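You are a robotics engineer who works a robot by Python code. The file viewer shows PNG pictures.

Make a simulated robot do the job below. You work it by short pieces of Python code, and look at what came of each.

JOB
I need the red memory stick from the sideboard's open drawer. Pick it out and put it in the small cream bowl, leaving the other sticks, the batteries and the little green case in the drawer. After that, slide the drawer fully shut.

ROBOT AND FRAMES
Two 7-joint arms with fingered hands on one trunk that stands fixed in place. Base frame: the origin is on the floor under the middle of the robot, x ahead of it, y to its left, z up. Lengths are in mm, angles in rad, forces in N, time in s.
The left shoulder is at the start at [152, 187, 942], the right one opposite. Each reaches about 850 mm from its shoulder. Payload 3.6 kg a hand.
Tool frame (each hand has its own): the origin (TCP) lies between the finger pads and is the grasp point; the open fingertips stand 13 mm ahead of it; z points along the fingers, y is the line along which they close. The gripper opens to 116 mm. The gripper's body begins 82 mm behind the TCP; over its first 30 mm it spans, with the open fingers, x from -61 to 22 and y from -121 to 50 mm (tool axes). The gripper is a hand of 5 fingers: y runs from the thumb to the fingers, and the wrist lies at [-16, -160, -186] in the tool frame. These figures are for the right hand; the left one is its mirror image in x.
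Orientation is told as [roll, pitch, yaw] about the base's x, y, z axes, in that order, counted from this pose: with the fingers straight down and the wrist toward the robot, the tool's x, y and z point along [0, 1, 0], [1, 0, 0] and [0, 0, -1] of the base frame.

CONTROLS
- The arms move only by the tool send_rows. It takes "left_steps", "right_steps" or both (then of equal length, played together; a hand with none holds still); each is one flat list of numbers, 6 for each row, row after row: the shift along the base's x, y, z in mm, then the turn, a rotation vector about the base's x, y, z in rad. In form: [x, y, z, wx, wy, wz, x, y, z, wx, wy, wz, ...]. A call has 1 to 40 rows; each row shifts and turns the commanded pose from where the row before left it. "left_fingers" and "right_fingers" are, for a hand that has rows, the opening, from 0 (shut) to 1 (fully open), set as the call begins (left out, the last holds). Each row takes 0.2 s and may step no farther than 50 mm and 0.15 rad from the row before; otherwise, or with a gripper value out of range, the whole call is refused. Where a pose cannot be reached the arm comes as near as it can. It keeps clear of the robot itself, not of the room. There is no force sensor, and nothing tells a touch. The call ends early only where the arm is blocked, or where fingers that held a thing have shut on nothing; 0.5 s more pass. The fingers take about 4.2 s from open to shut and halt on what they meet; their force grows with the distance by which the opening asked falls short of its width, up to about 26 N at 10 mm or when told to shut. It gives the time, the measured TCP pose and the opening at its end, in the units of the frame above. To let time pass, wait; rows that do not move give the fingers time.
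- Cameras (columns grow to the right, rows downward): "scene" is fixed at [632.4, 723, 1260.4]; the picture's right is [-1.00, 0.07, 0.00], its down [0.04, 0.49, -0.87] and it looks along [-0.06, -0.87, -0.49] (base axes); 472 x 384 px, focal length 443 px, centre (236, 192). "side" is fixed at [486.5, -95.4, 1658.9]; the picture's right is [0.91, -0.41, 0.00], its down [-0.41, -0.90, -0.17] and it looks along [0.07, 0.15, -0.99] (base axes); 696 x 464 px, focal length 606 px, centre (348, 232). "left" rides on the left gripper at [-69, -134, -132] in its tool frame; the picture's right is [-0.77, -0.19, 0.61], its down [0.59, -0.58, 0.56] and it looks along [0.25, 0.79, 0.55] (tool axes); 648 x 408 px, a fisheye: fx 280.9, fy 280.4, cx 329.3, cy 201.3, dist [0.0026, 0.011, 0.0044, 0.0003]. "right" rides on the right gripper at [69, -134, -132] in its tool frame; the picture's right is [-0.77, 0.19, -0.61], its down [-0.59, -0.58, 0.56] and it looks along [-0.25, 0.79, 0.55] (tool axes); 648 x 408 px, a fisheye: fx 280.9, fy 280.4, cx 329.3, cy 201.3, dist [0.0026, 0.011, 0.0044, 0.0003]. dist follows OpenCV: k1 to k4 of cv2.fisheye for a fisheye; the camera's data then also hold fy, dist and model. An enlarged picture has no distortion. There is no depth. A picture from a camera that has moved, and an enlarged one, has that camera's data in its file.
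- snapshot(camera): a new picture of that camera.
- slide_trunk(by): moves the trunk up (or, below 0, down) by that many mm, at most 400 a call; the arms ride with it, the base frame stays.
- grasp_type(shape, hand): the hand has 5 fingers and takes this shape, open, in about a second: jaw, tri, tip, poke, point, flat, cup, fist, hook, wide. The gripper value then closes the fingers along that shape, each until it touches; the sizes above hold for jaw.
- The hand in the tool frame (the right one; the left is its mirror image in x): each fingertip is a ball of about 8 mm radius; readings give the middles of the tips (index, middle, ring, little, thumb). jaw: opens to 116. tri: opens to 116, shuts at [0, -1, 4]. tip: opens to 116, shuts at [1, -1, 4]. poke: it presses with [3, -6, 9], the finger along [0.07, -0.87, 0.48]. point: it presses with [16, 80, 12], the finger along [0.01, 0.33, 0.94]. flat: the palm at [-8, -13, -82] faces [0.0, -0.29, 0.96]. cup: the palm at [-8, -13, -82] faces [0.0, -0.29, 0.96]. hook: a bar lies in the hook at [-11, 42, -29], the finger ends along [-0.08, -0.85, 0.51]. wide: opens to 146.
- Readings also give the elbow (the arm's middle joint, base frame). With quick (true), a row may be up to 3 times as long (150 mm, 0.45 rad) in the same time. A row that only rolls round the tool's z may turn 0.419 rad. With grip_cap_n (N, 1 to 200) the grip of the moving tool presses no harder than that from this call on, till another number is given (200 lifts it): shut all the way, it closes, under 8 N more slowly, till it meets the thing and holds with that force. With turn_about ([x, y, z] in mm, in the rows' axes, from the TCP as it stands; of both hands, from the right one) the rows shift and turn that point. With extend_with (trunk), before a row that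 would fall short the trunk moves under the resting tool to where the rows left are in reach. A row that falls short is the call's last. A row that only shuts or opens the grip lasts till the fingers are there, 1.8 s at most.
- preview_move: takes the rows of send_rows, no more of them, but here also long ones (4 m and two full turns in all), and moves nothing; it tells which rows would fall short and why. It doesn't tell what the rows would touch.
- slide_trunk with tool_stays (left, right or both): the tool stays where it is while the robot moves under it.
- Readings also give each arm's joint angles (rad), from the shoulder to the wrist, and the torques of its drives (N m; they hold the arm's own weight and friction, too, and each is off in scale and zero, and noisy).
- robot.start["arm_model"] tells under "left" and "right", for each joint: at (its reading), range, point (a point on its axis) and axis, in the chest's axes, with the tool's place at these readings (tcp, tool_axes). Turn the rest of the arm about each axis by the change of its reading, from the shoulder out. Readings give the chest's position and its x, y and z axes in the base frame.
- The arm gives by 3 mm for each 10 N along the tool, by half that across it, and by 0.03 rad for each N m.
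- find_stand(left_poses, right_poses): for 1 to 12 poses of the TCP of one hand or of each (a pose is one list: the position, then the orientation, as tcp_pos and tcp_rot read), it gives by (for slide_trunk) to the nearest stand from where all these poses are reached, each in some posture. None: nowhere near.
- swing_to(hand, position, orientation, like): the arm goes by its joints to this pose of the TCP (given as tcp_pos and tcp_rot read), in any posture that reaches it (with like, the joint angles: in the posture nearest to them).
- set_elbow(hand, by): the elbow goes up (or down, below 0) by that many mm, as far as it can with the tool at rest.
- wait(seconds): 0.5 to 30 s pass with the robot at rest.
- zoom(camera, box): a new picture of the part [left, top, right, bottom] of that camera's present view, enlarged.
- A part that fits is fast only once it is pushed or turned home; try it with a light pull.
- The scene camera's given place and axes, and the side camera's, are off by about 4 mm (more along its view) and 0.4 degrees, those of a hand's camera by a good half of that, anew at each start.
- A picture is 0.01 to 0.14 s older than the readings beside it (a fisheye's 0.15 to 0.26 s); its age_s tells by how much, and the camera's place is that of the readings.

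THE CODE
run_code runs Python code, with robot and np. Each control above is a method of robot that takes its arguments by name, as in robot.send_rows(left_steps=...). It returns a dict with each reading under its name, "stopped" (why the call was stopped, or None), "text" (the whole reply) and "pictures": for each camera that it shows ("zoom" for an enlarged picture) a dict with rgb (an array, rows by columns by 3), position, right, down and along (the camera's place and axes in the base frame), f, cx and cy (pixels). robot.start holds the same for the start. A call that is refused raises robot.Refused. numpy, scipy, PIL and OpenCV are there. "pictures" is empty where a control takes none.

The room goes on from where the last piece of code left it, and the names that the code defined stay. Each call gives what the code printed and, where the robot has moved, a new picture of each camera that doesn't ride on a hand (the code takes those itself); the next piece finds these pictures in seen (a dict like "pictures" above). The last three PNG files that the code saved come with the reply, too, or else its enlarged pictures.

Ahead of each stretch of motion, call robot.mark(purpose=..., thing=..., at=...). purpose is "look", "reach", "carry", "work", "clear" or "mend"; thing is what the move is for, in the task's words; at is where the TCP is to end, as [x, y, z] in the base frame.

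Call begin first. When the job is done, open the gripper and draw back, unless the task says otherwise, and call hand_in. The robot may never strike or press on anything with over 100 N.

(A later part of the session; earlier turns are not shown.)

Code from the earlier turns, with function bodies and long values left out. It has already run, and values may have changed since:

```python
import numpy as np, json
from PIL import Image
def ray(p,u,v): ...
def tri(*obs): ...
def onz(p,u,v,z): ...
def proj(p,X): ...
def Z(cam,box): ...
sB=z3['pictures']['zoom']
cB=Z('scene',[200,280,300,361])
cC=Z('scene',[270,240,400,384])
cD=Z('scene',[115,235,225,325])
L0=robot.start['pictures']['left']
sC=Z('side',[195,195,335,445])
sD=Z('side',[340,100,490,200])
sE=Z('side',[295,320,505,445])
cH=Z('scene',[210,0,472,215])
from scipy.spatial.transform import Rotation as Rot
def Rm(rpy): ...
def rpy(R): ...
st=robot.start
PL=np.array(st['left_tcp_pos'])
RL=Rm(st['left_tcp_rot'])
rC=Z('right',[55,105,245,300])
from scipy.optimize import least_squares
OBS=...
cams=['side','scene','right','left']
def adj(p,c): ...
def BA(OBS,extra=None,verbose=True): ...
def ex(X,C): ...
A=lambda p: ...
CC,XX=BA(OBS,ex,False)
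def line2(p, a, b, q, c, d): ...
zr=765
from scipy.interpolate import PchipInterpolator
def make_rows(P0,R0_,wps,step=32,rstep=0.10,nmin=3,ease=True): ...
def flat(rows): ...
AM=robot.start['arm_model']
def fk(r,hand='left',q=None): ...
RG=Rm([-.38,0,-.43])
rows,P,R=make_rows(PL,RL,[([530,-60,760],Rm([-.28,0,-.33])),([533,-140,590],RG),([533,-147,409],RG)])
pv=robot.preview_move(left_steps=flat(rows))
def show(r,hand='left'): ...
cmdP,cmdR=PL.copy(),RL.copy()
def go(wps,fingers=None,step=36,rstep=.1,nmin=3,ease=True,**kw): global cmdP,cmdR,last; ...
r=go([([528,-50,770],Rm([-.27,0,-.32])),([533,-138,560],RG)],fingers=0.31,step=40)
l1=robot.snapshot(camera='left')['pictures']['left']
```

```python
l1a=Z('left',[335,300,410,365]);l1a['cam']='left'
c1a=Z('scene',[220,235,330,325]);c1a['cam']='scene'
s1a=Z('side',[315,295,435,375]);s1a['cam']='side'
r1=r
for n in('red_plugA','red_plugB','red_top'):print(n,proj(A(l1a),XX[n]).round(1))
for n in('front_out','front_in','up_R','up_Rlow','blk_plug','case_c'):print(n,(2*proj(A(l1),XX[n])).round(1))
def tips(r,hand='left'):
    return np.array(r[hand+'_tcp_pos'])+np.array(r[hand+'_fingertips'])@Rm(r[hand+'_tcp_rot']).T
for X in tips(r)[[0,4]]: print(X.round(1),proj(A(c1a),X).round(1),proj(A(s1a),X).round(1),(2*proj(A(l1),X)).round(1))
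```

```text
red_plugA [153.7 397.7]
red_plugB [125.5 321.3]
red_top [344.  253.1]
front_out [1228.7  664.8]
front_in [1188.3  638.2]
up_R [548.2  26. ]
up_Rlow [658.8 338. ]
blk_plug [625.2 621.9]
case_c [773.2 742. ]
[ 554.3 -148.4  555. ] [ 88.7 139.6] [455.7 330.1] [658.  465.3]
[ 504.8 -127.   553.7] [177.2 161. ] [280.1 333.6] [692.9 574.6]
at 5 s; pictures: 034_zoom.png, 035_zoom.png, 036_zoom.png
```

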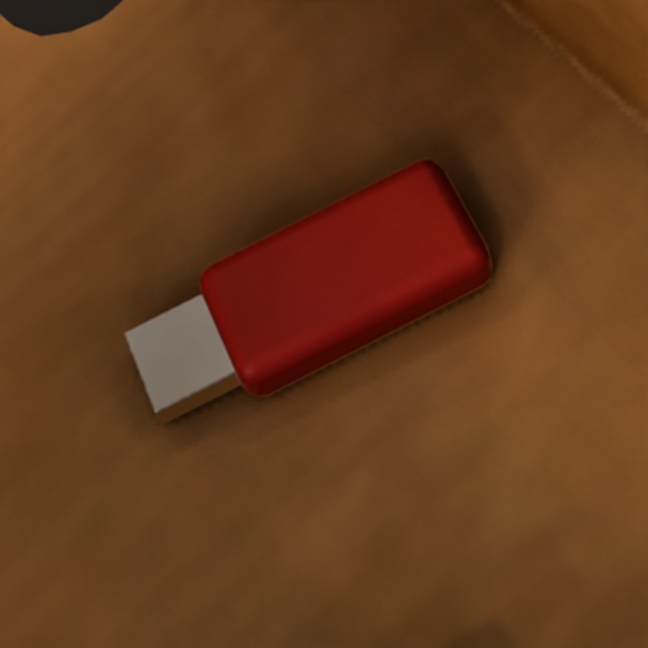

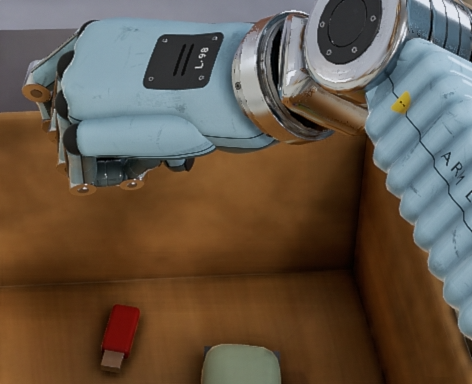

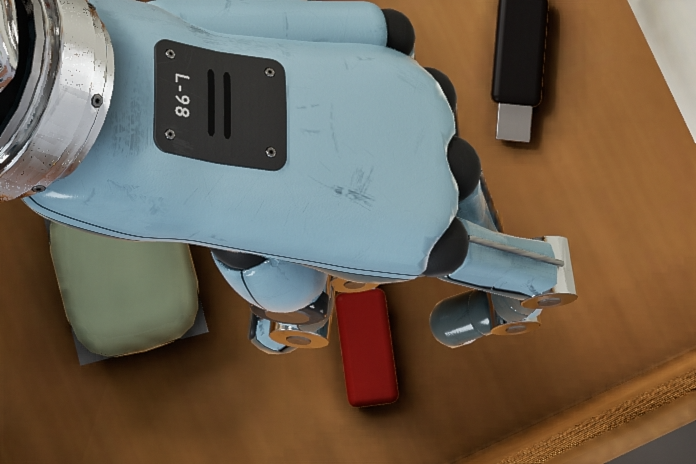

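```python
l1b=Z('left',[255,0,350,190]);l1b['cam']='left'
l1c=Z('left',[570,305,625,355]);l1c['cam']='left'
l1d=Z('left',[280,210,400,400]);l1d['cam']='left'
```

```text
at 5 s; pictures: 037_zoom.png, 038_zoom.png, 039_zoom.png
```

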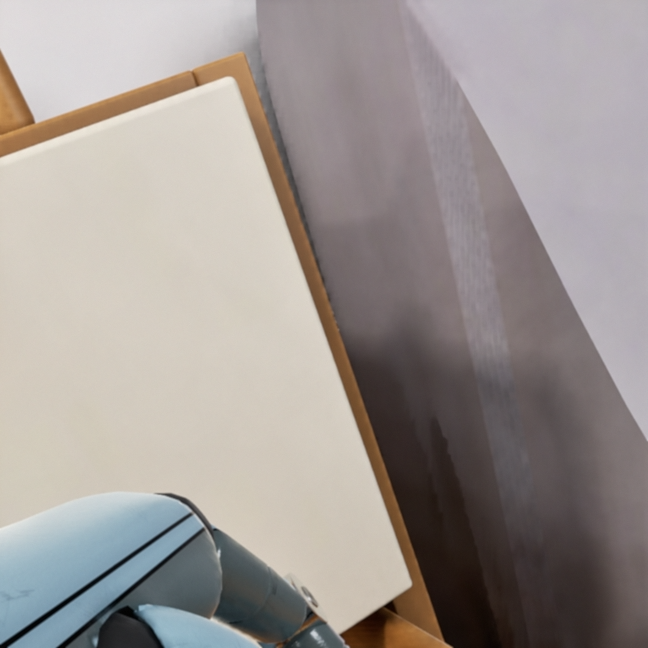

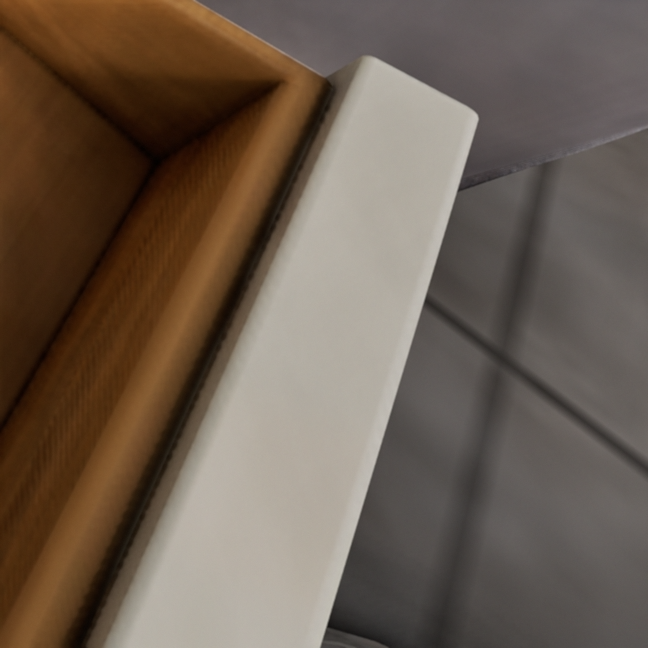

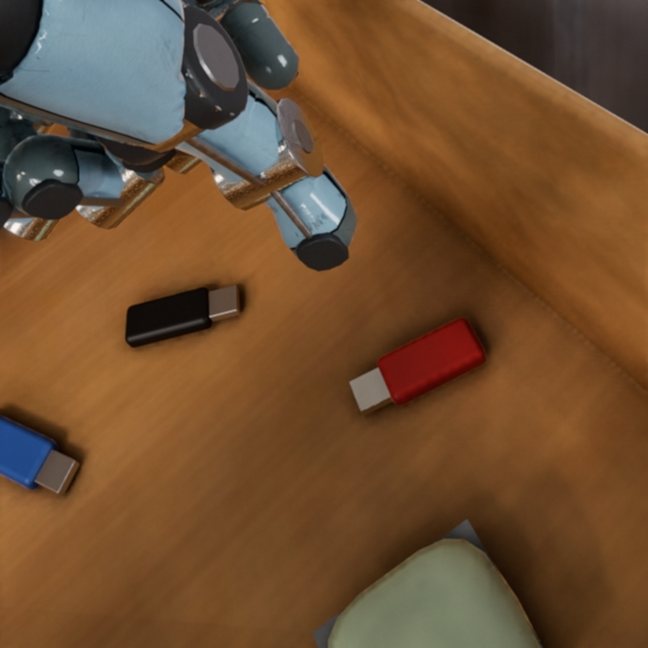

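```python
OBS['red_plugA'].append((l1a,156,414));OBS['red_plugB'].append((l1a,124,332));OBS['red_top'].append((l1a,343,267))
OBS['blk_plug'].append((l1d,238.5,296));OBS['case_c'].append((l1d,467,518));OBS['case_b'].append((l1d,311,635))
OBS['front_out'].append((l1c,480,113));OBS['front_in'].append((l1c,364,52))
OBS['up_R'].append((l1b,232,76));OBS['up_Rlow'].append((l1b,412,586));OBS['top_corner'].append((l1b,245,52))
OBS['idx']=[(s1a,456,321),(l1d,275,64)]
OBS['thumb']=[(s1a,276,328),(l1d,326,222)]
T1=tips(r1)
def BA(OBS,extra=None,verbose=True):
    names=list(OBS);X0=np.array([tri(*OBS[n])[0] for n in names])
    views=sorted({tuple(p['position']) for n in names for p,_,_ in OBS[n] if p['cam']=='left'});nv=len(views)
    def cam(p,C,V):
        c=C[cams.index(p['cam'])]
        if p['cam']=='left': c=c+V[views.index(tuple(p['position']))]
        return adj(p,c)
    k=24+6*nv
    def res(v):
        C=v[:24].reshape(4,6);V=v[24:k].reshape(-1,6);X=v[k:].reshape(-1,3);r=[]
        for i,c in enumerate(cams):
            s=1 if i<2 else .55
            r+=list(C[i,:3]/(np.array([2.5,2.5,4])*s))+list(C[i,3:]/(0.0045*s))
        for w in V: r+=list(w[:3]/.6)+list(w[3:]/.002)
        for n,x in zip(names,X):
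            for p,u,w in OBS[n]:
                sg=np.hypot(1.2,p['f']/np.linalg.norm(x-p['position'])*(1.0 if n in('idx','thumb') else .2))
                r+=list((proj(cam(p,C,V),x)-[u,w])/sg)
        if extra: r+=extra(dict(zip(names,X)),dict(zip(cams,C)))
        return np.array(r)
    s=least_squares(res,np.r_[np.zeros(k),X0.ravel()],x_scale='jac',loss='soft_l1',f_scale=2,max_nfev=30)
    cov=np.linalg.inv(s.jac.T@s.jac);sd=np.sqrt(np.diag(cov))[k:].reshape(-1,3)
    Cm=s.x[:24].reshape(4,6);V=s.x[24:k].reshape(-1,6)
    C=dict(zip(cams,Cm));X=dict(zip(names,s.x[k:].reshape(-1,3)))
    if verbose:
        for c in cams: print(c,C[c][:3].round(1),np.degrees(C[c][3:]).round(2))
        print(V.round(3))
        for n,d in zip(names,sd): print(n,X[n].round(1),d.round(1),[round(float(np.linalg.norm(proj(cam(p,Cm,V),X[n])-[u,w])),1) for p,u,w in OBS[n]])
    return C,X
def ex2(X,C): return ex(X,C)+list((X['idx']-T1[0])/1.)+list((X['thumb']-T1[4])/1.)
CC,XX=BA(OBS,ex2)
# plug thickness and body height
p=A(l1a);a=XX['red_plugA']
for dz in(4,4.5,5):print(dz,proj(p,a-[0,0,dz])-proj(p,a),'seen',(162-156,423-414))
print('floor corner',tri((A(l1c),157,163),(A(sE),73,325),(A(c1a),354,269)))
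print('camera in tool',Rm(r1['left_tcp_rot']).T@(l1['position']-r1['left_tcp_pos']), RL.T@(L0['position']-PL))
```

```text
side [ 1.2 -3.   3.9] [0.14 0.09 0.03]
scene [-1.3 -1.4 -0.3] [ 0.1   0.25 -0.06]
right [ 0.7  0.7 -2.9] [ 0.08 -0.03 -0.25]
left [2.3 0.4 1.6] [0.09 0.01 0.14]
[[ 0.093  0.086  0.025 -0.    -0.     0.001]
 [ 0.253 -0.019  0.086  0.001  0.     0.001]]
red_plugA [ 536.4 -117.5  400.2] [1.  0.9 1.9] [0.4, 2.4, 0.4, 1.6, 0.9]
red_plugB [ 547.5 -121.   400.8] [1.  0.9 1.9] [0.3, 0.2, 1.3, 0.4, 0.5]
red_top [ 532.3 -150.4  401.3] [1.  0.9 1.9] [0.6, 0.6, 0.5, 2.4, 0.5]
blk_plug [ 610.2 -106.8  399.4] [1.1 1.  1.9] [0.5, 1.3, 1.2, 0.2, 1.2]
case_a [449.2 -56.8 409.7] [1.  0.9 1.9] [0.2, 1.5, 1.0, 1.6]
case_b [494.3 -64.5 409.6] [1.  0.9 1.8] [1.2, 1.3, 1.0, 0.9, 2.5]
case_c [ 484.  -122.   410.4] [1.  0.9 2. ] [0.9, 2.1, 0.5, 1.0, 0.8]
case_d [ 439.  -113.8  410.4] [1.  0.9 2. ] [0.7, 0.3, 0.7, 0.3]
front_out [ 348.8 -214.1  539.7] [1.  1.1 1.8] [0.2, 0.5, 0.2, 0.1]
front_in [ 365.9 -215.1  538.1] [1.  1.2 1.9] [3.5, 0.2, 1.4, 0.6]
up_R [ 647.8 -213.9  717. ] [1.1 0.9 1.3] [1.6, 0.3, 0.7, 0.6]
up_L [647.9 222.5 717. ] [1.3 1.4 1.5] [0.5, 0.5]
up_Rlow [ 647.2 -213.1  544.9] [1.2 1.  1.6] [2.3, 0.6, 0.9]
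top_corner [ 665.4 -228.7  722. ] [1.1 0.9 1.3] [0.2, 0.4, 0.4, 0.1]
uh_R [620.6 -44.8 621.4] [1.1 1.  1.5] [1.1, 0.9, 0.6, 0.7]
uh_L [620.7  54.6 620.7] [1.1 1.1 1.5] [1.0, 1.2, 0.7]
h_R [319.6 -43.7 459.7] [1.3 1.3 6. ] [1.2, 1.5]
h_L [321.1  53.6 459.6] [1.3 1.6 6. ] [0.6, 0.7]
idx [ 554.9 -147.8  555.1] [0.8 0.8 0.9] [2.8, 0.7]
thumb [ 504.6 -126.7  553.9] [0.8 0.8 0.9] [2.5, 1.7]
4 [ 6.42423162 11.3597175 ] seen (6, 9)
4.5 [ 7.21980335 12.76649587] seen (6, 9)
5 [ 8.013735   14.17037414] seen (6, 9)
floor corner (array([ 374.4, -198.1,  394.7]), [0.8, 0.5, 0.4])
camera in tool [ -68.23094928 -135.65334833 -132.76395086] [ -69.93166508 -136.         -131.63013416]
at 5 s; pictures: none, as the robot has not moved
```

```python
RG=Rm([-.38,.03,-.40])
tipc=np.array([533.3,-147.5,403.])
PG=tipc-RG@np.array([0,-1,4.5]);print(PG)
robot.mark(purpose='reach',thing='red memory stick',at=[float(x) for x in PG.round()])
r=go([(PG+[1,-1,24],RG)],step=32)
r2=r
print(tips(r).round(1));print(fk(r)[0].round())
l2=robot.snapshot(camera='left')['pictures']['left'];l2['cam']='left'
l2a=Z('left',[275,205,395,325]);l2a['cam']='left'
s2a=Z('side',[315,305,435,385]);s2a['cam']='side'
c2a=Z('scene',[215,245,375,375]);c2a['cam']='scene'
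for n in('red_plugA','red_plugB','red_top','blk_plug'):print(n,proj(A(l2a),XX[n]).round(1))
for X in tips(r)[[0,4]]: print(proj(A(s2a),X).round(1),proj(A(l2a),X).round(1))
```

```text
[ 534.98609695 -146.40067537  407.14711496]
rows 7 cmd [ 536.  -147.4  431.1] [-0.38  0.03 -0.4 ]
stopped None t 7.0
left_tcp_pos [537.3, -147.6, 430.2]
left_tcp_rot [-0.38, 0.033, -0.401]
left_grip_width 38.7
left_shape tip
left_fingertips [[0.1, 26.0, 3.8], [9.0, -19.8, -40.3], [24.6, -26.8, -50.3], [37.1, -29.7, -59.7], [-0.3, -28.0, 5.4]]
left_joint angles [0.92, 0.4, -1.175, 1.499, -0.003, -0.675, 1.388]
left_joint torques [10.32, 1.3, 5.76, 5.37, -0.77, 0.78, -0.03]
left_elbow [319.7, 250.8, 684.4]
left joints allow a turn about the tool's z of [1.047, -1.396]
chest position [108.8, -0.4, 940.5]
[[ 560.6 -158.9  425.8]
 [ 529.2 -118.9  464.9]
 [ 530.   -99.4  468.7]
 [ 533.3  -84.4  472.8]
 [ 510.5 -138.7  426.2]]
[[127. 124. 933.]
 [145. 190. 935.]
 [195. 215. 860.]
 [321. 247. 682.]
 [365. 172. 641.]
 [426. -10. 602.]
 [457. -38. 567.]]
red_plugA [174.8 496.7]
red_plugB [156.9 430. ]
red_top [361.9 369.9]
blk_plug [-66.2 260.9]
[456.  280.6] [260.  138.3]
[298.9 287.9] [343.  426.5]
at 7 s; pictures: scene, side, 042_zoom.png, 043_zoom.png, 044_zoom.png
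```

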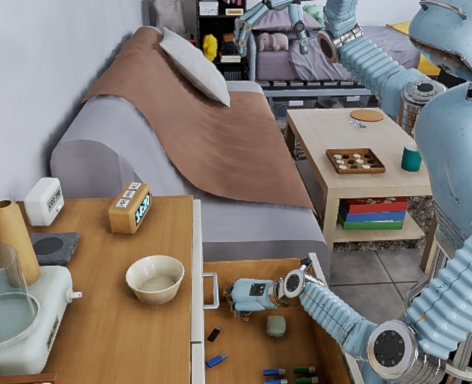

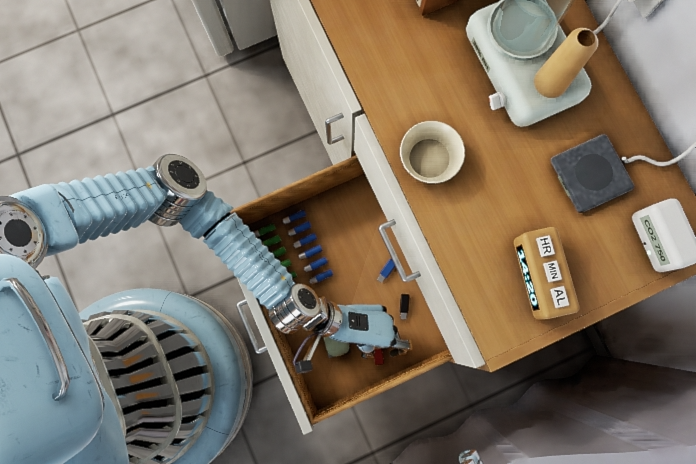

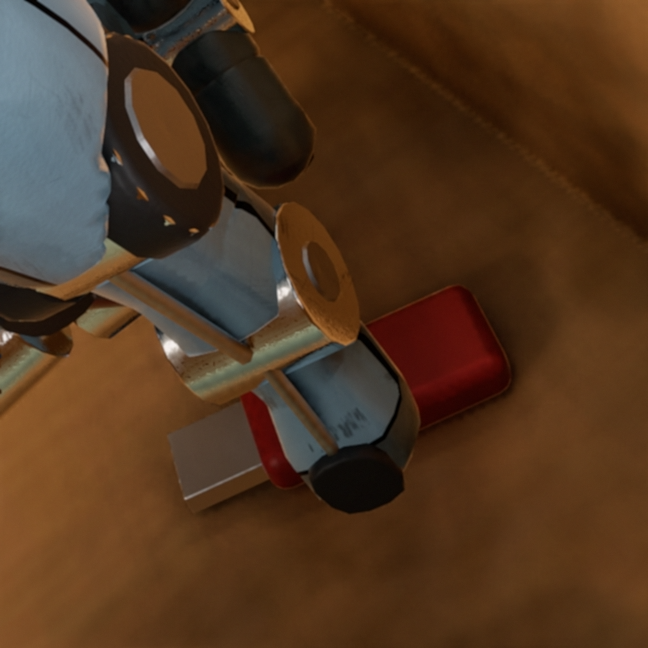

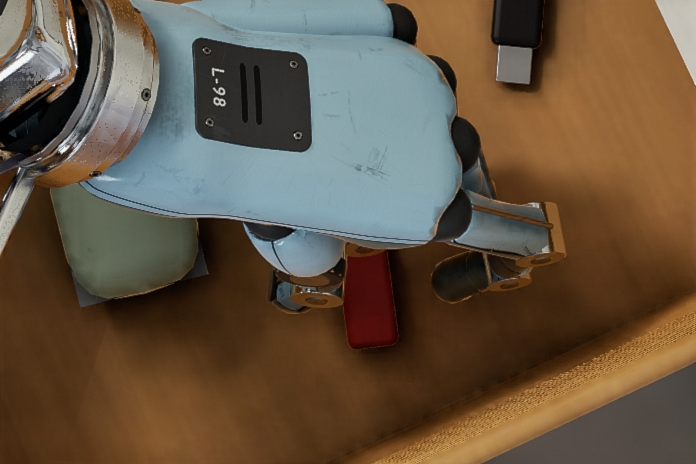

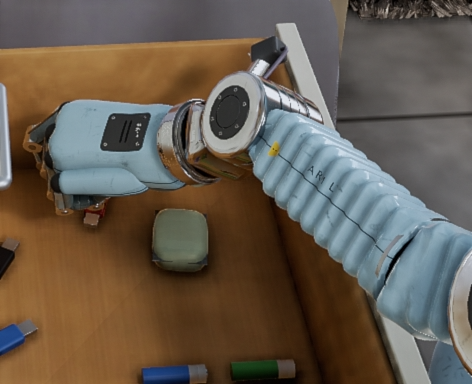

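```python
OBS['red_plugA'].append((l2a,184,500));OBS['red_plugB'].append((l2a,168,435))
CC,XX=BA(OBS,ex2)
def meas(r,hand='left'): return np.array(r[hand+'_tcp_pos']),Rm(r[hand+'_tcp_rot'])
for rr,p in((st,L0),(r1,l1),(r2,l2)):
    P,R=meas(rr);print((R.T@(p['position']-P)).round(1),(R.T@p['along']).round(4),(R.T@p['right']).round(4))
for z in(397,399,401,403):
    a,b=onz(A(l2a),184,500,z),onz(A(l2a),168,435,z);c=onz(A(l2a),262,463,z)
    print(z,a,b,np.linalg.norm(a-b).round(2),np.linalg.norm(a-c).round(2), 'back',onz(A(l2a),458,285,z),onz(A(l2a),510,372,z))
print(tri((A(l1a),156,414),(A(l2a),184,500)),tri((A(l1a),124,332),(A(l2a),168,435)))
```

```text
side [ 1.1 -3.3  3.3] [0.12 0.09 0.03]
scene [-1.3 -1.5 -1. ] [ 0.08  0.25 -0.08]
right [ 0.8  0.7 -3.2] [ 0.08 -0.03 -0.26]
left [1.9 0.3 1.7] [0.07 0.03 0.15]
[[ 0.123  0.104  0.009 -0.    -0.     0.001]
 [ 0.626  0.085  0.112  0.001  0.001  0.   ]
 [-0.405 -0.14  -0.003  0.    -0.001  0.   ]]
red_plugA [ 536.3 -117.6  399.6] [1.  0.9 1.8] [0.5, 2.2, 0.5, 1.7, 1.3, 0.4]
red_plugB [ 547.5 -121.2  399.7] [1.  0.9 1.7] [0.1, 0.2, 1.3, 0.4, 1.1, 0.9]
red_top [ 532.3 -150.6  400.5] [1.  0.9 1.8] [0.6, 0.6, 0.5, 2.4, 0.4]
blk_plug [ 610.3 -107.   398.6] [1.1 0.9 1.8] [0.6, 1.3, 1.2, 0.2, 1.3]
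case_a [449.  -56.9 409. ] [1.  0.9 1.9] [0.2, 1.5, 1.0, 1.6]
case_b [494.3 -64.5 408.9] [1.  0.9 1.8] [1.3, 1.3, 1.0, 0.9, 2.6]
case_c [ 483.9 -122.1  409.7] [1.  0.9 1.9] [0.8, 2.1, 0.5, 1.0, 0.8]
case_d [ 438.8 -113.9  409.6] [1.  0.9 1.9] [0.7, 0.3, 0.6, 0.3]
front_out [ 348.6 -214.3  539.4] [1.  1.1 1.7] [0.3, 0.7, 0.2, 0.2]
front_in [ 365.7 -215.3  537.7] [0.9 1.2 1.9] [3.4, 0.3, 1.4, 0.6]
up_R [ 648.  -214.1  716.7] [1.1 0.9 1.2] [1.6, 0.3, 0.6, 0.7]
up_L [648.  222.7 716.7] [1.2 1.3 1.5] [0.5, 0.5]
up_Rlow [ 647.3 -213.3  544.4] [1.2 1.  1.5] [2.4, 0.6, 1.0]
top_corner [ 665.6 -228.9  721.6] [1.1 0.9 1.2] [0.2, 0.4, 0.3, 0.1]
uh_R [620.7 -44.8 621. ] [1.1 0.9 1.5] [1.1, 0.9, 0.5, 0.8]
uh_L [620.7  54.6 620.3] [1.1 1.  1.5] [1.0, 1.2, 0.7]
h_R [319.3 -43.7 459. ] [1.2 1.3 6. ] [1.2, 1.5]
h_L [320.8  53.6 458.9] [1.3 1.6 5.9] [0.6, 0.7]
idx [ 554.8 -147.9  555. ] [0.8 0.8 0.9] [2.6, 0.2]
thumb [ 504.5 -126.8  553.9] [0.8 0.8 0.9] [2.4, 1.4]
[ -69.9 -136.  -131.6] [0.2466 0.795  0.5542] [-0.769  -0.1875  0.6112]
[ -68.2 -135.7 -132.8] [0.2436 0.7967 0.5531] [-0.7704 -0.1876  0.6094]
[ -70.4 -134.6 -129.5] [0.246  0.7961 0.5529] [-0.7689 -0.187   0.6114]
397 [ 537.5 -118.   397. ] [ 548.7 -121.7  397. ] 11.8 12.82 back [ 536.7 -171.6  397. ] [ 518.9 -167.   397. ]
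399 [ 536.1 -118.   399. ] [ 547.2 -121.7  399. ] 11.7 12.6 back [ 535.3 -171.   399. ] [ 517.7 -166.4  399. ]
401 [ 534.7 -117.9  401. ] [ 545.7 -121.6  401. ] 11.61 12.6 back [ 533.9 -170.4  401. ] [ 516.6 -165.9  401. ]
403 [ 533.4 -117.9  403. ] [ 544.2 -121.5  403. ] 11.38 12.4 back [ 532.5 -169.8  403. ] [ 515.4 -165.3  403. ]
(array([ 538.7, -117.5,  395. ]), [0.5, 0.5]) (array([ 551.3, -121.3,  393.4]), [0.5, 0.5])
at 7 s; pictures: none, as the robot has not moved
```

```python
PG=np.array([535.2,-146.6,405.8])
r=go([(PG,RG)],fingers=0.26,step=12,nmin=3)
r3=r;print(tips(r).round(1))
l3a=Z('left',[275,205,395,325]);l3a['cam']='left'
s3a=Z('side',[315,305,435,385]);s3a['cam']='side'
c3a=Z('scene',[215,245,345,350]);c3a['cam']='scene'
for n in('red_plugA','red_plugB','red_top'):print(n,proj(A(l3a),XX[n]).round(1))
```

```text
rows 5 cmd [ 535.2 -146.6  405.8] [-0.38  0.03 -0.4 ]
stopped None t 8.4
left_tcp_pos [534.5, -146.6, 405.8]
left_tcp_rot [-0.381, 0.03, -0.4]
left_grip_width 29.5
left_shape tip
left_fingertips [[-0.5, 22.2, 3.7], [10.0, -19.9, -41.0], [24.6, -26.8, -50.3], [37.1, -29.7, -59.7], [-1.6, -24.1, 3.8]]
left_joint angles [0.887, 0.367, -1.168, 1.414, -0.052, -0.609, 1.393]
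left_joint torques [9.55, 0.18, 5.01, 4.74, -0.6, 0.6, -0.05]
left_elbow [313.5, 239.5, 674.7]
left joints allow a turn about the tool's z of [1.047, -1.222]
chest position [108.8, -0.4, 940.5]
[[ 554.1 -156.9  401.9]
 [ 526.7 -116.7  440.7]
 [ 527.   -98.3  444.1]
 [ 530.4  -83.4  448.3]
 [ 511.1 -139.9  403.6]]
red_plugA [135.9 403.1]
red_plugB [120.3 338. ]
red_top [335.5 272.4]
at 8 s; pictures: scene, side, 047_zoom.png, 048_zoom.png, 049_zoom.png
```

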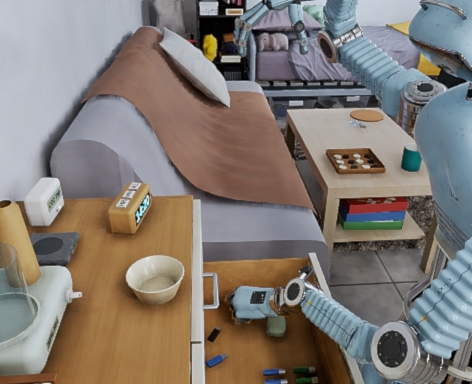

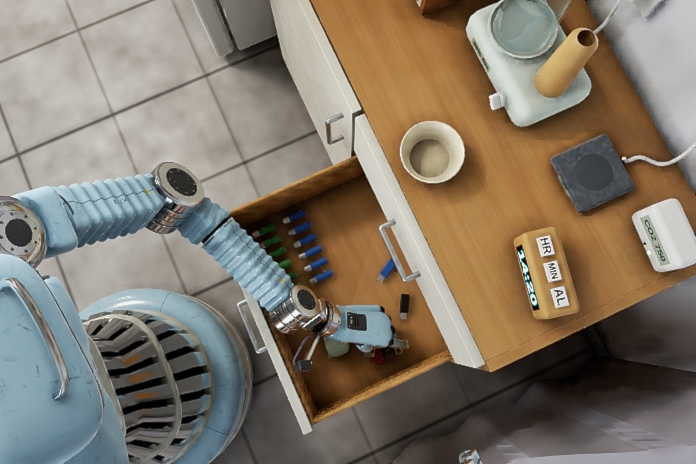

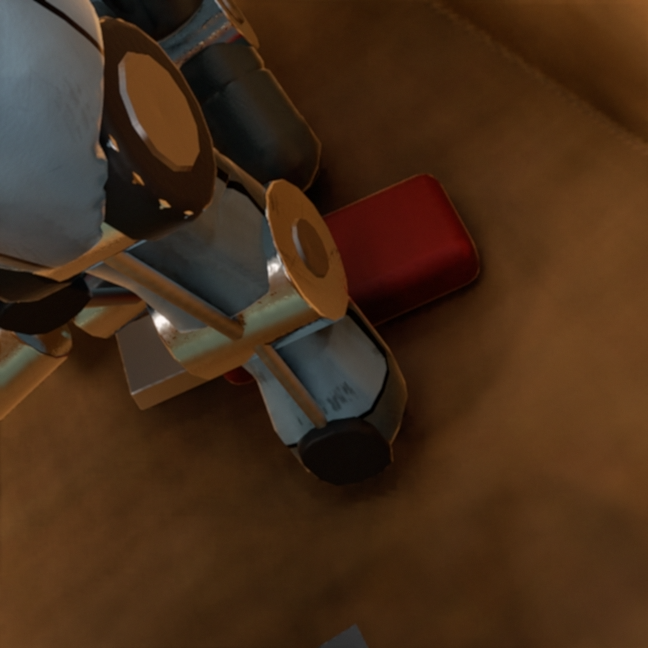

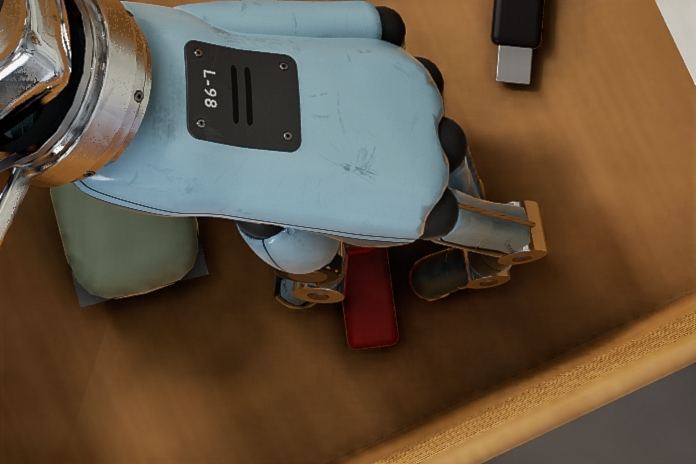

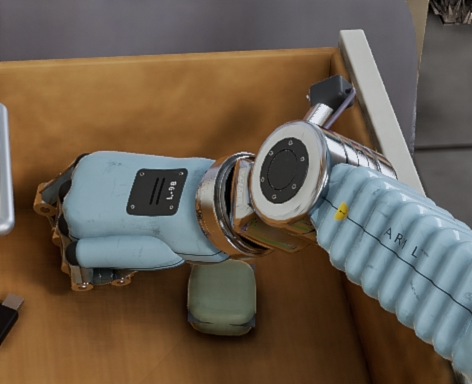

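```python
r=robot.send_rows(left_steps=[0]*6,left_fingers=0.0,grip_cap_n=10);show(r);r4=r
print(tips(r).round(1))
l4a=Z('left',[275,205,395,325]);l4a['cam']='left'
s4a=Z('side',[315,305,435,385]);s4a['cam']='side'
```

```text
stopped None t 10.3
left_tcp_pos [534.2, -146.5, 405.3]
left_tcp_rot [-0.38, 0.033, -0.399]
left_grip_width 10.7
left_shape tip
left_fingertips [[-1.3, 12.5, 5.6], [9.3, -20.3, -45.3], [25.2, -28.5, -58.0], [36.9, -29.6, -66.2], [-0.9, -17.5, 3.0]]
left_joint angles [0.887, 0.367, -1.168, 1.412, -0.049, -0.609, 1.393]
left_joint torques [9.82, 0.69, 5.36, 5.0, -0.64, 0.74, -0.09]
left_elbow [313.5, 239.5, 674.7]
left joints allow a turn about the tool's z of [1.047, -1.222]
chest position [108.8, -0.4, 940.5]
[[ 544.3 -154.3  400.2]
 [ 526.6 -115.7  444.6]
 [ 526.8  -94.6  450.7]
 [ 531.2  -81.4  454. ]
 [ 517.3 -141.5  403.4]]
at 10 s; pictures: scene, side, 052_zoom.png, 053_zoom.png
```

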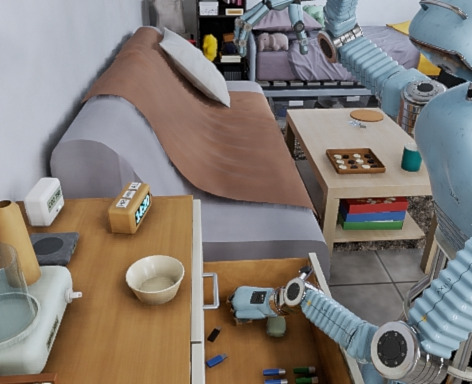

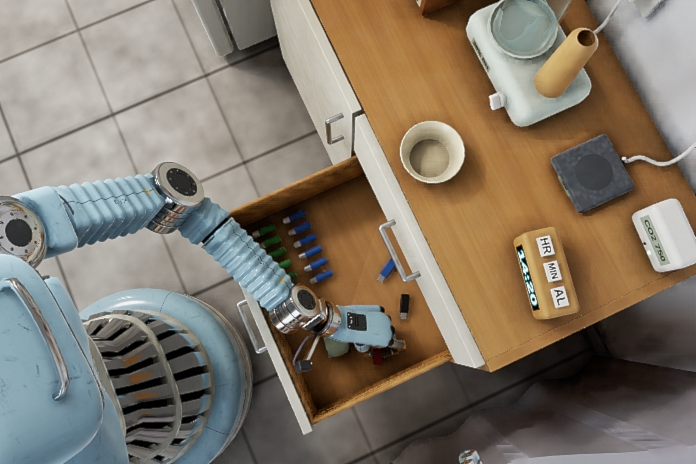

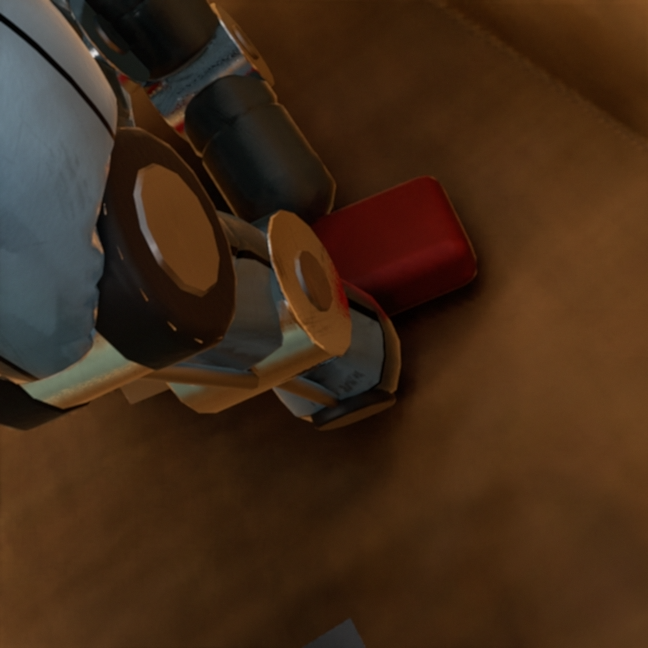

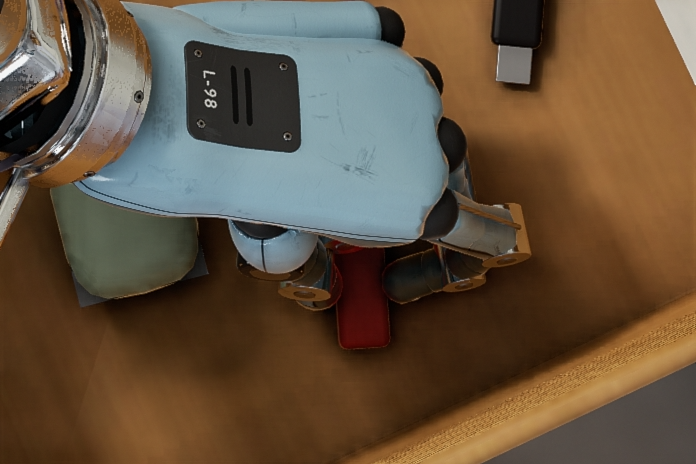

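```python
robot.mark(purpose='carry',thing='red memory stick',at=[726,110,742])
r=go([(cmdP+[0,2,35],RG)],step=14);r5=r
print(tips(r).round(1))
l5a=Z('left',[275,205,395,325]);l5a['cam']='left'
s5a=Z('side',[315,305,435,385]);s5a['cam']='side'
c5a=Z('scene',[215,255,315,335]);c5a['cam']='scene'
```

```text
rows 5 cmd [ 535.2 -144.6  440.8] [-0.38  0.03 -0.4 ]
stopped None t 11.6
left_tcp_pos [535.4, -144.4, 440.4]
left_tcp_rot [-0.38, 0.03, -0.399]
left_grip_width 11.5
left_shape tip
left_fingertips [[0.1, 12.8, 4.4], [9.3, -21.3, -52.8], [25.7, -26.4, -62.0], [38.4, -28.2, -69.1], [-0.9, -17.5, 3.0]]
left_joint angles [0.925, 0.424, -1.175, 1.552, 0.012, -0.709, 1.386]
left_joint torques [11.15, 0.99, 5.85, 5.24, -0.56, 0.88, -0.07]
left_elbow [321.0, 251.1, 684.8]
left joints allow a turn about the tool's z of [1.222, -1.396]
chest position [108.9, -0.4, 940.5]
[[ 546.5 -150.7  435.9]
 [ 528.  -110.7  486.6]
 [ 530.6  -91.5  489.2]
 [ 534.6  -77.6  491.2]
 [ 518.5 -139.4  438.5]]
at 12 s; pictures: scene, side, 056_zoom.png, 057_zoom.png, 058_zoom.png
```

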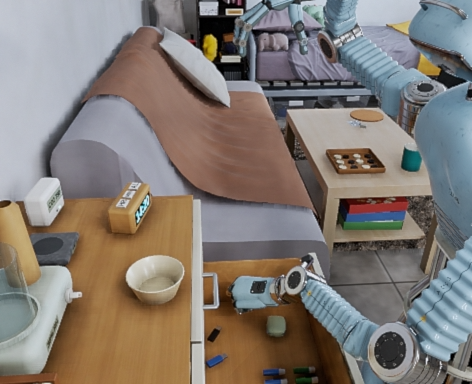

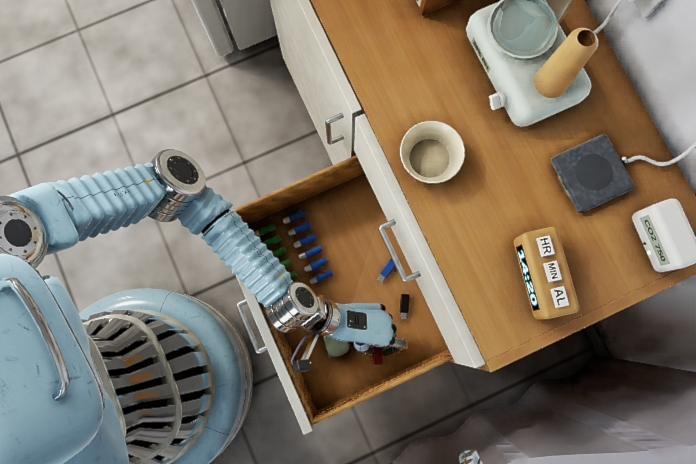

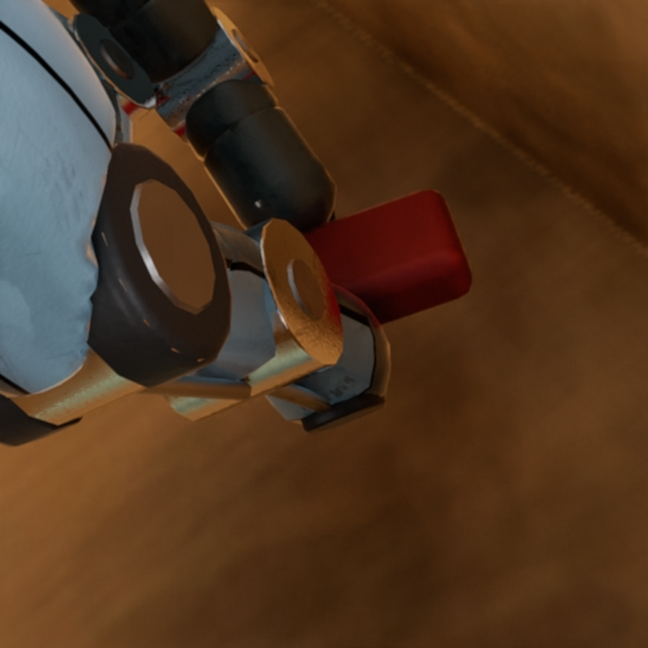

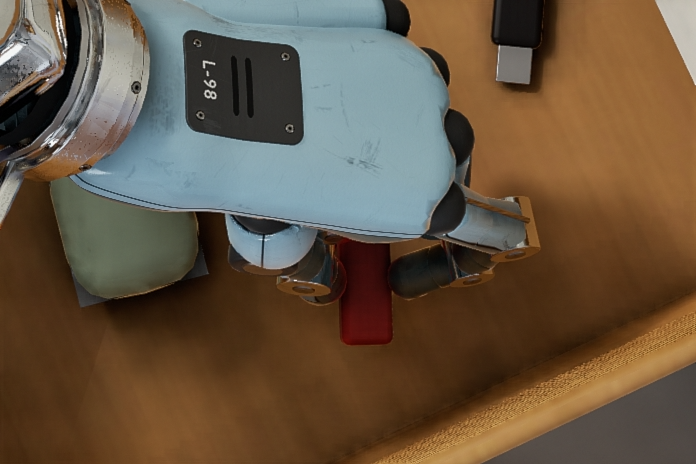

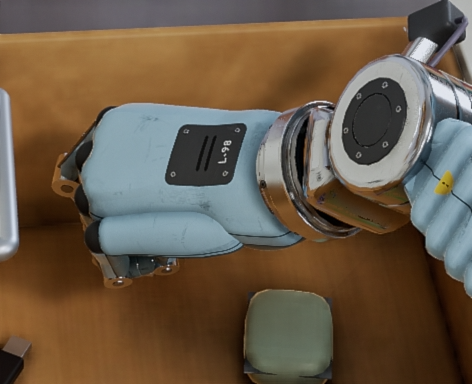

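```python
def ontool(p,u,v,rr,x):
    P,R=meas(rr);o,d=ray(A(p),u,v);o=R.T@(o-P);d=R.T@d
    return (o+d*(x-o[0])/d[0]).round(1)
for x in(48,53,58):
    print(x,'little PIP',ontool(c5a,118,281,r5,x),'DIP',ontool(c5a,165,266,r5,x),'MCP',ontool(c5a,98,236,r5,x-6))
for x in(-8,-14,-20):
    print(x,'index PIP',ontool(s5a,512,254,r5,x),'DIP',ontool(s5a,468,281,r5,x),'thumb IP',ontool(s5a,303,289,r5,x))
print('open little: MCP,PIP,DIP',[ontool(cH,u,v,st,x) for u,v,x in[(160,240,46),(108,298,53),(78,321,53),(54,337,43)]])
print('open ring: MCP,PIP,DIP',[ontool(cH,u,v,st,x) for u,v,x in[(137,226,28),(60,283,37),(44,324,37)]])
rim=tri((A(sD),429,241),(A(cD),172,163),(A(rC),335,152));fl=tri((A(sD),415,270),(A(cD),180,226));print(rim,fl)
print([onz(A(sD),u,v,fl[0][2]) for u,v in[(322,270),(508,270),(415,181),(415,360)]])
P,R=meas(r5)
for a,b in(((436,190),(392,342)),((466,262),(341,343))):
    X,e=tri((A(l5a),*a),(A(s5a),*b));print('stick back corner',X,e,(R.T@(X-P)).round(1))
l5b=Z('left',[170,190,330,330]);l5b['cam']='left'
c5b=Z('scene',[225,280,275,325]);c5b['cam']='scene'
```

```text
48 little PIP [ 48.    2.2 -29.8] DIP [ 48.  -28.  -62.4] MCP [ 42.    9.6 -67.5]
53 little PIP [ 53.  -1. -42.] DIP [ 53.  -30.8 -74.1] MCP [ 47.    6.3 -79. ]
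58 little PIP [ 58.   -4.2 -54.1] DIP [ 58.  -33.6 -85.8] MCP [ 52.    3.1 -90.5]
-8 index PIP [ -8.   43.  -35.2] DIP [ -8.   30.5 -11.2] thumb IP [ -8.  -24.9  -8.3]
-14 index PIP [-14.   41.  -51.2] DIP [-14.   28.6 -27.5] thumb IP [-14.  -26.  -24.7]
-20 index PIP [-20.   38.9 -67.2] DIP [-20.   26.8 -43.8] thumb IP [-20.  -27.1 -41.1]
open little: MCP,PIP,DIP [array([ 46. ,   0.6, -89.5]), array([ 53. ,  32.5, -54.3]), array([ 53. ,  51.1, -38.6]), array([ 43. ,  65.5, -22.1])]
open ring: MCP,PIP,DIP [array([ 28. ,  12. , -92.1]), array([ 37. ,  61.4, -58.1]), array([ 37. ,  71.6, -28.7])]
(array([725.5, 110.6, 759.3]), [1.4, 1.9, 2.4]) (array([726.2, 109.4, 725.4]), [0.8, 0.8])
[array([696.3, 122.7, 725.4]), array([754.5,  96.2, 725.4]), array([739.3, 138.1, 725.4]), array([711.5,  80.7, 725.4])]
stick back corner [ 531.6 -167.7  435.3] [0.4, 0.4] [-19.5   5.7  13.1]
stick back corner [ 515.5 -160.8  439.7] [0.1, 0.1] [-20.8 -11.9   9.5]
at 12 s; pictures: 060_zoom.png, 061_zoom.png
```

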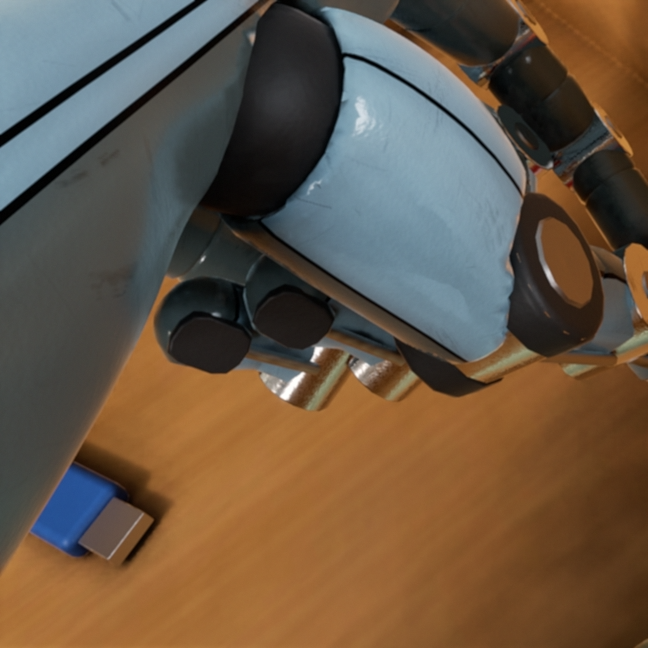

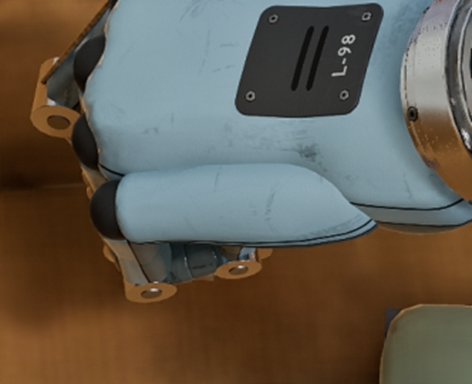

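```python
RB=Rm([-.14,0.0,-.40])
sc=np.array([5.,-3,5.])   # stick middle in the tool frame
PB=np.array([726,110,0.])-RB@sc;PB[2]=743.;print(PB)
wps=[([537,-130,600],RG),([575,-45,775],Rm([-.28,.02,-.4])),([670,62,812],Rm([-.17,0,-.4])),(PB+[0,0,45],RB)]
rows,P,R=make_rows(cmdP,cmdR,wps+[(PB,RB)],34)
pv=robot.preview_move(left_steps=flat(rows));print(pv['text']);print(P.round())
if 'every row is in reach' in pv['text']:
    r=go(wps,step=34);r6=r
    l6a=Z('left',[230,190,430,390]);l6a['cam']='left'
    s6a=Z('side',[360,100,510,200]);s6a['cam']='side'
    c6a=Z('scene',[110,205,240,315]);c6a['cam']='scene'
```

```text
[727.10684487 104.91413692 743.        ]
every row is in reach
left fingertips at the last pose, as now bent (base frame): [[738.0, 100.0, 738.0], [713.0, 128.0, 795.0], [715.0, 146.0, 801.0], [719.0, 160.0, 806.0], [710.0, 111.0, 739.0]]
[[ 535. -145.  441.]
 [ 535. -145.  450.]
 [ 535. -144.  468.]
 [ 535. -143.  495.]
 [ 536. -140.  530.]
 [ 536. -135.  564.]
 [ 537. -130.  597.]
 [ 539. -123.  631.]
 [ 543. -112.  668.]
 [ 549.  -96.  703.]
 [ 557.  -79.  735.]
 [ 567.  -60.  761.]
 [ 577.  -41.  778.]
 [ 594.  -18.  790.]
 [ 617.    9.  801.]
 [ 643.   37.  809.]
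 [ 669.   61.  812.]
 [ 701.   86.  806.]
 [ 726.  104.  792.]
 [ 727.  105.  773.]
 [ 727.  105.  754.]
 [ 727.  105.  743.]]
rows 20 cmd [727.1 104.9 788. ] [-0.14  0.   -0.4 ]
stopped None t 16.1
left_tcp_pos [727.6, 107.6, 786.8]
left_tcp_rot [-0.136, 0.0, -0.399]
left_grip_width 8.7
left_shape tip
left_fingertips [[-0.8, 9.8, 4.7], [9.9, -19.9, -55.9], [26.1, -24.4, -64.5], [38.4, -26.0, -71.4], [-1.0, -15.5, 2.2]]
left_joint angles [1.4, 1.087, -0.721, 1.672, 1.161, -1.031, 0.529]
left_joint torques [14.47, 8.87, 9.27, 1.06, -0.4, 1.22, -0.02]
left_elbow [386.9, 393.3, 897.0]
left joints allow a turn about the tool's z of [1.047, -1.745]
chest position [108.8, -0.3, 940.9]
at 16 s; pictures: scene, side, 064_zoom.png, 065_zoom.png, 066_zoom.png
```

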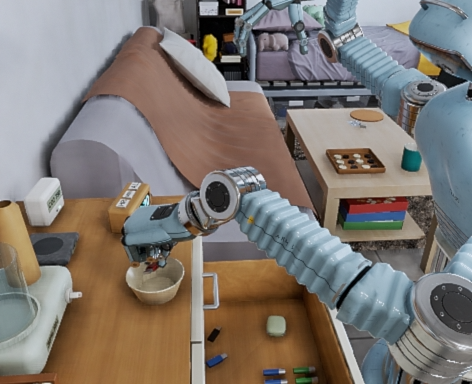

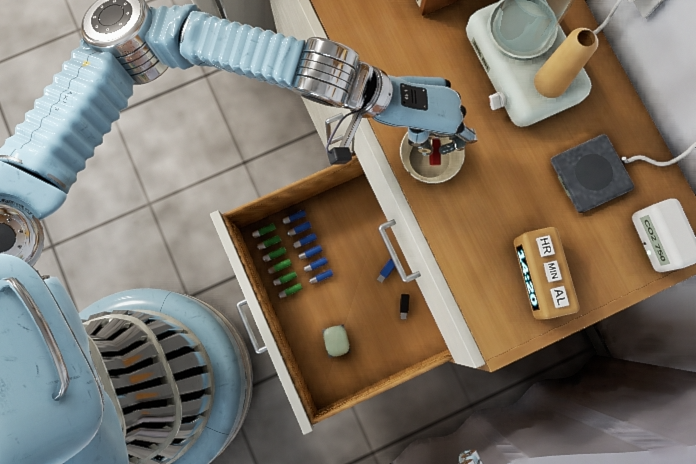

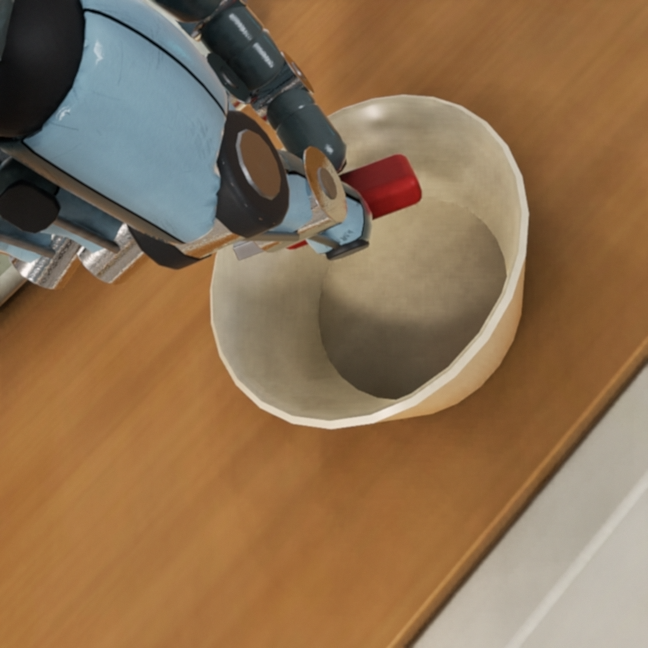

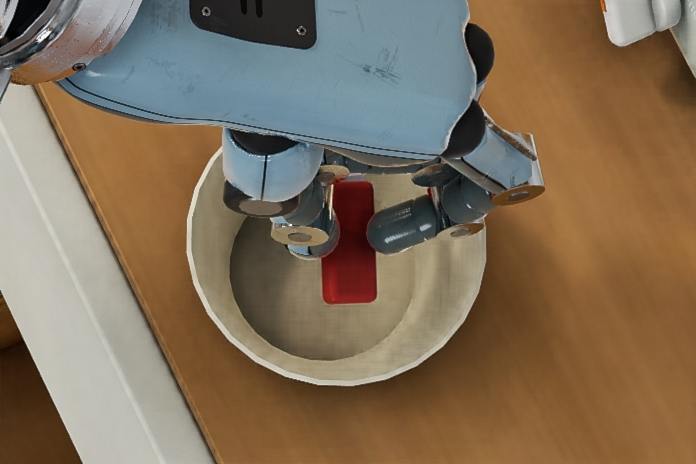

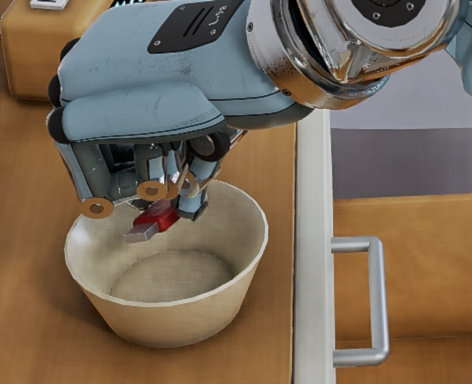

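```python
P,R=meas(r6)
zs=[]
for a,b in(((403,155),(376,302)),((419,187),(324,303))):
    X,e=tri((A(l6a),*a),(A(s6a),*b));print('stick back corner',X,e,(R.T@(X-P)).round(1));zs.append(X[2])
print('plug',tri((A(l6a),236,251),(A(c6a),146,233)))
drop=float(np.clip(min(zs)-6-726.5,36,45));print('drop',drop)
r=go([([727,105.5,P[2]-drop],RB)],step=20,nmin=4);r7=r
l7a=Z('left',[230,190,430,390]);l7a['cam']='left'
s7a=Z('side',[360,100,510,200]);s7a['cam']='side'
c7a=Z('scene',[110,205,240,315]);c7a['cam']='scene'
```

```text
stick back corner [725.5  83.3 771.4] [1.0, 1.0] [-20.9   7.5  18.4]
stick back corner [708.1  88.4 778. ] [0.7, 0.7] [-23.8 -10.5  12.1]
plug (array([733.1, 134.6, 784.1]), [0.5, 0.5])
drop 38.89999999999998
rows 5 cmd [727.  105.5 747.9] [-0.14  0.   -0.4 ]
stopped None t 17.6
left_tcp_pos [727.4, 105.5, 748.4]
left_tcp_rot [-0.136, 0.0, -0.396]
left_grip_width 8.5
left_shape tip
left_fingertips [[-0.8, 9.8, 4.7], [9.0, -20.9, -55.6], [25.4, -25.3, -63.5], [37.8, -28.2, -70.4], [-1.0, -15.5, 2.2]]
left_joint angles [1.333, 1.066, -0.737, 1.676, 1.101, -0.97, 0.539]
left_joint torques [14.89, 8.01, 9.81, 1.51, -0.34, 1.28, -0.01]
left_elbow [381.9, 389.8, 878.2]
left joints allow a turn about the tool's z of [1.047, -1.745]
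chest position [108.7, -0.2, 940.9]
at 18 s; pictures: scene, side, 069_zoom.png, 070_zoom.png, 071_zoom.png
```

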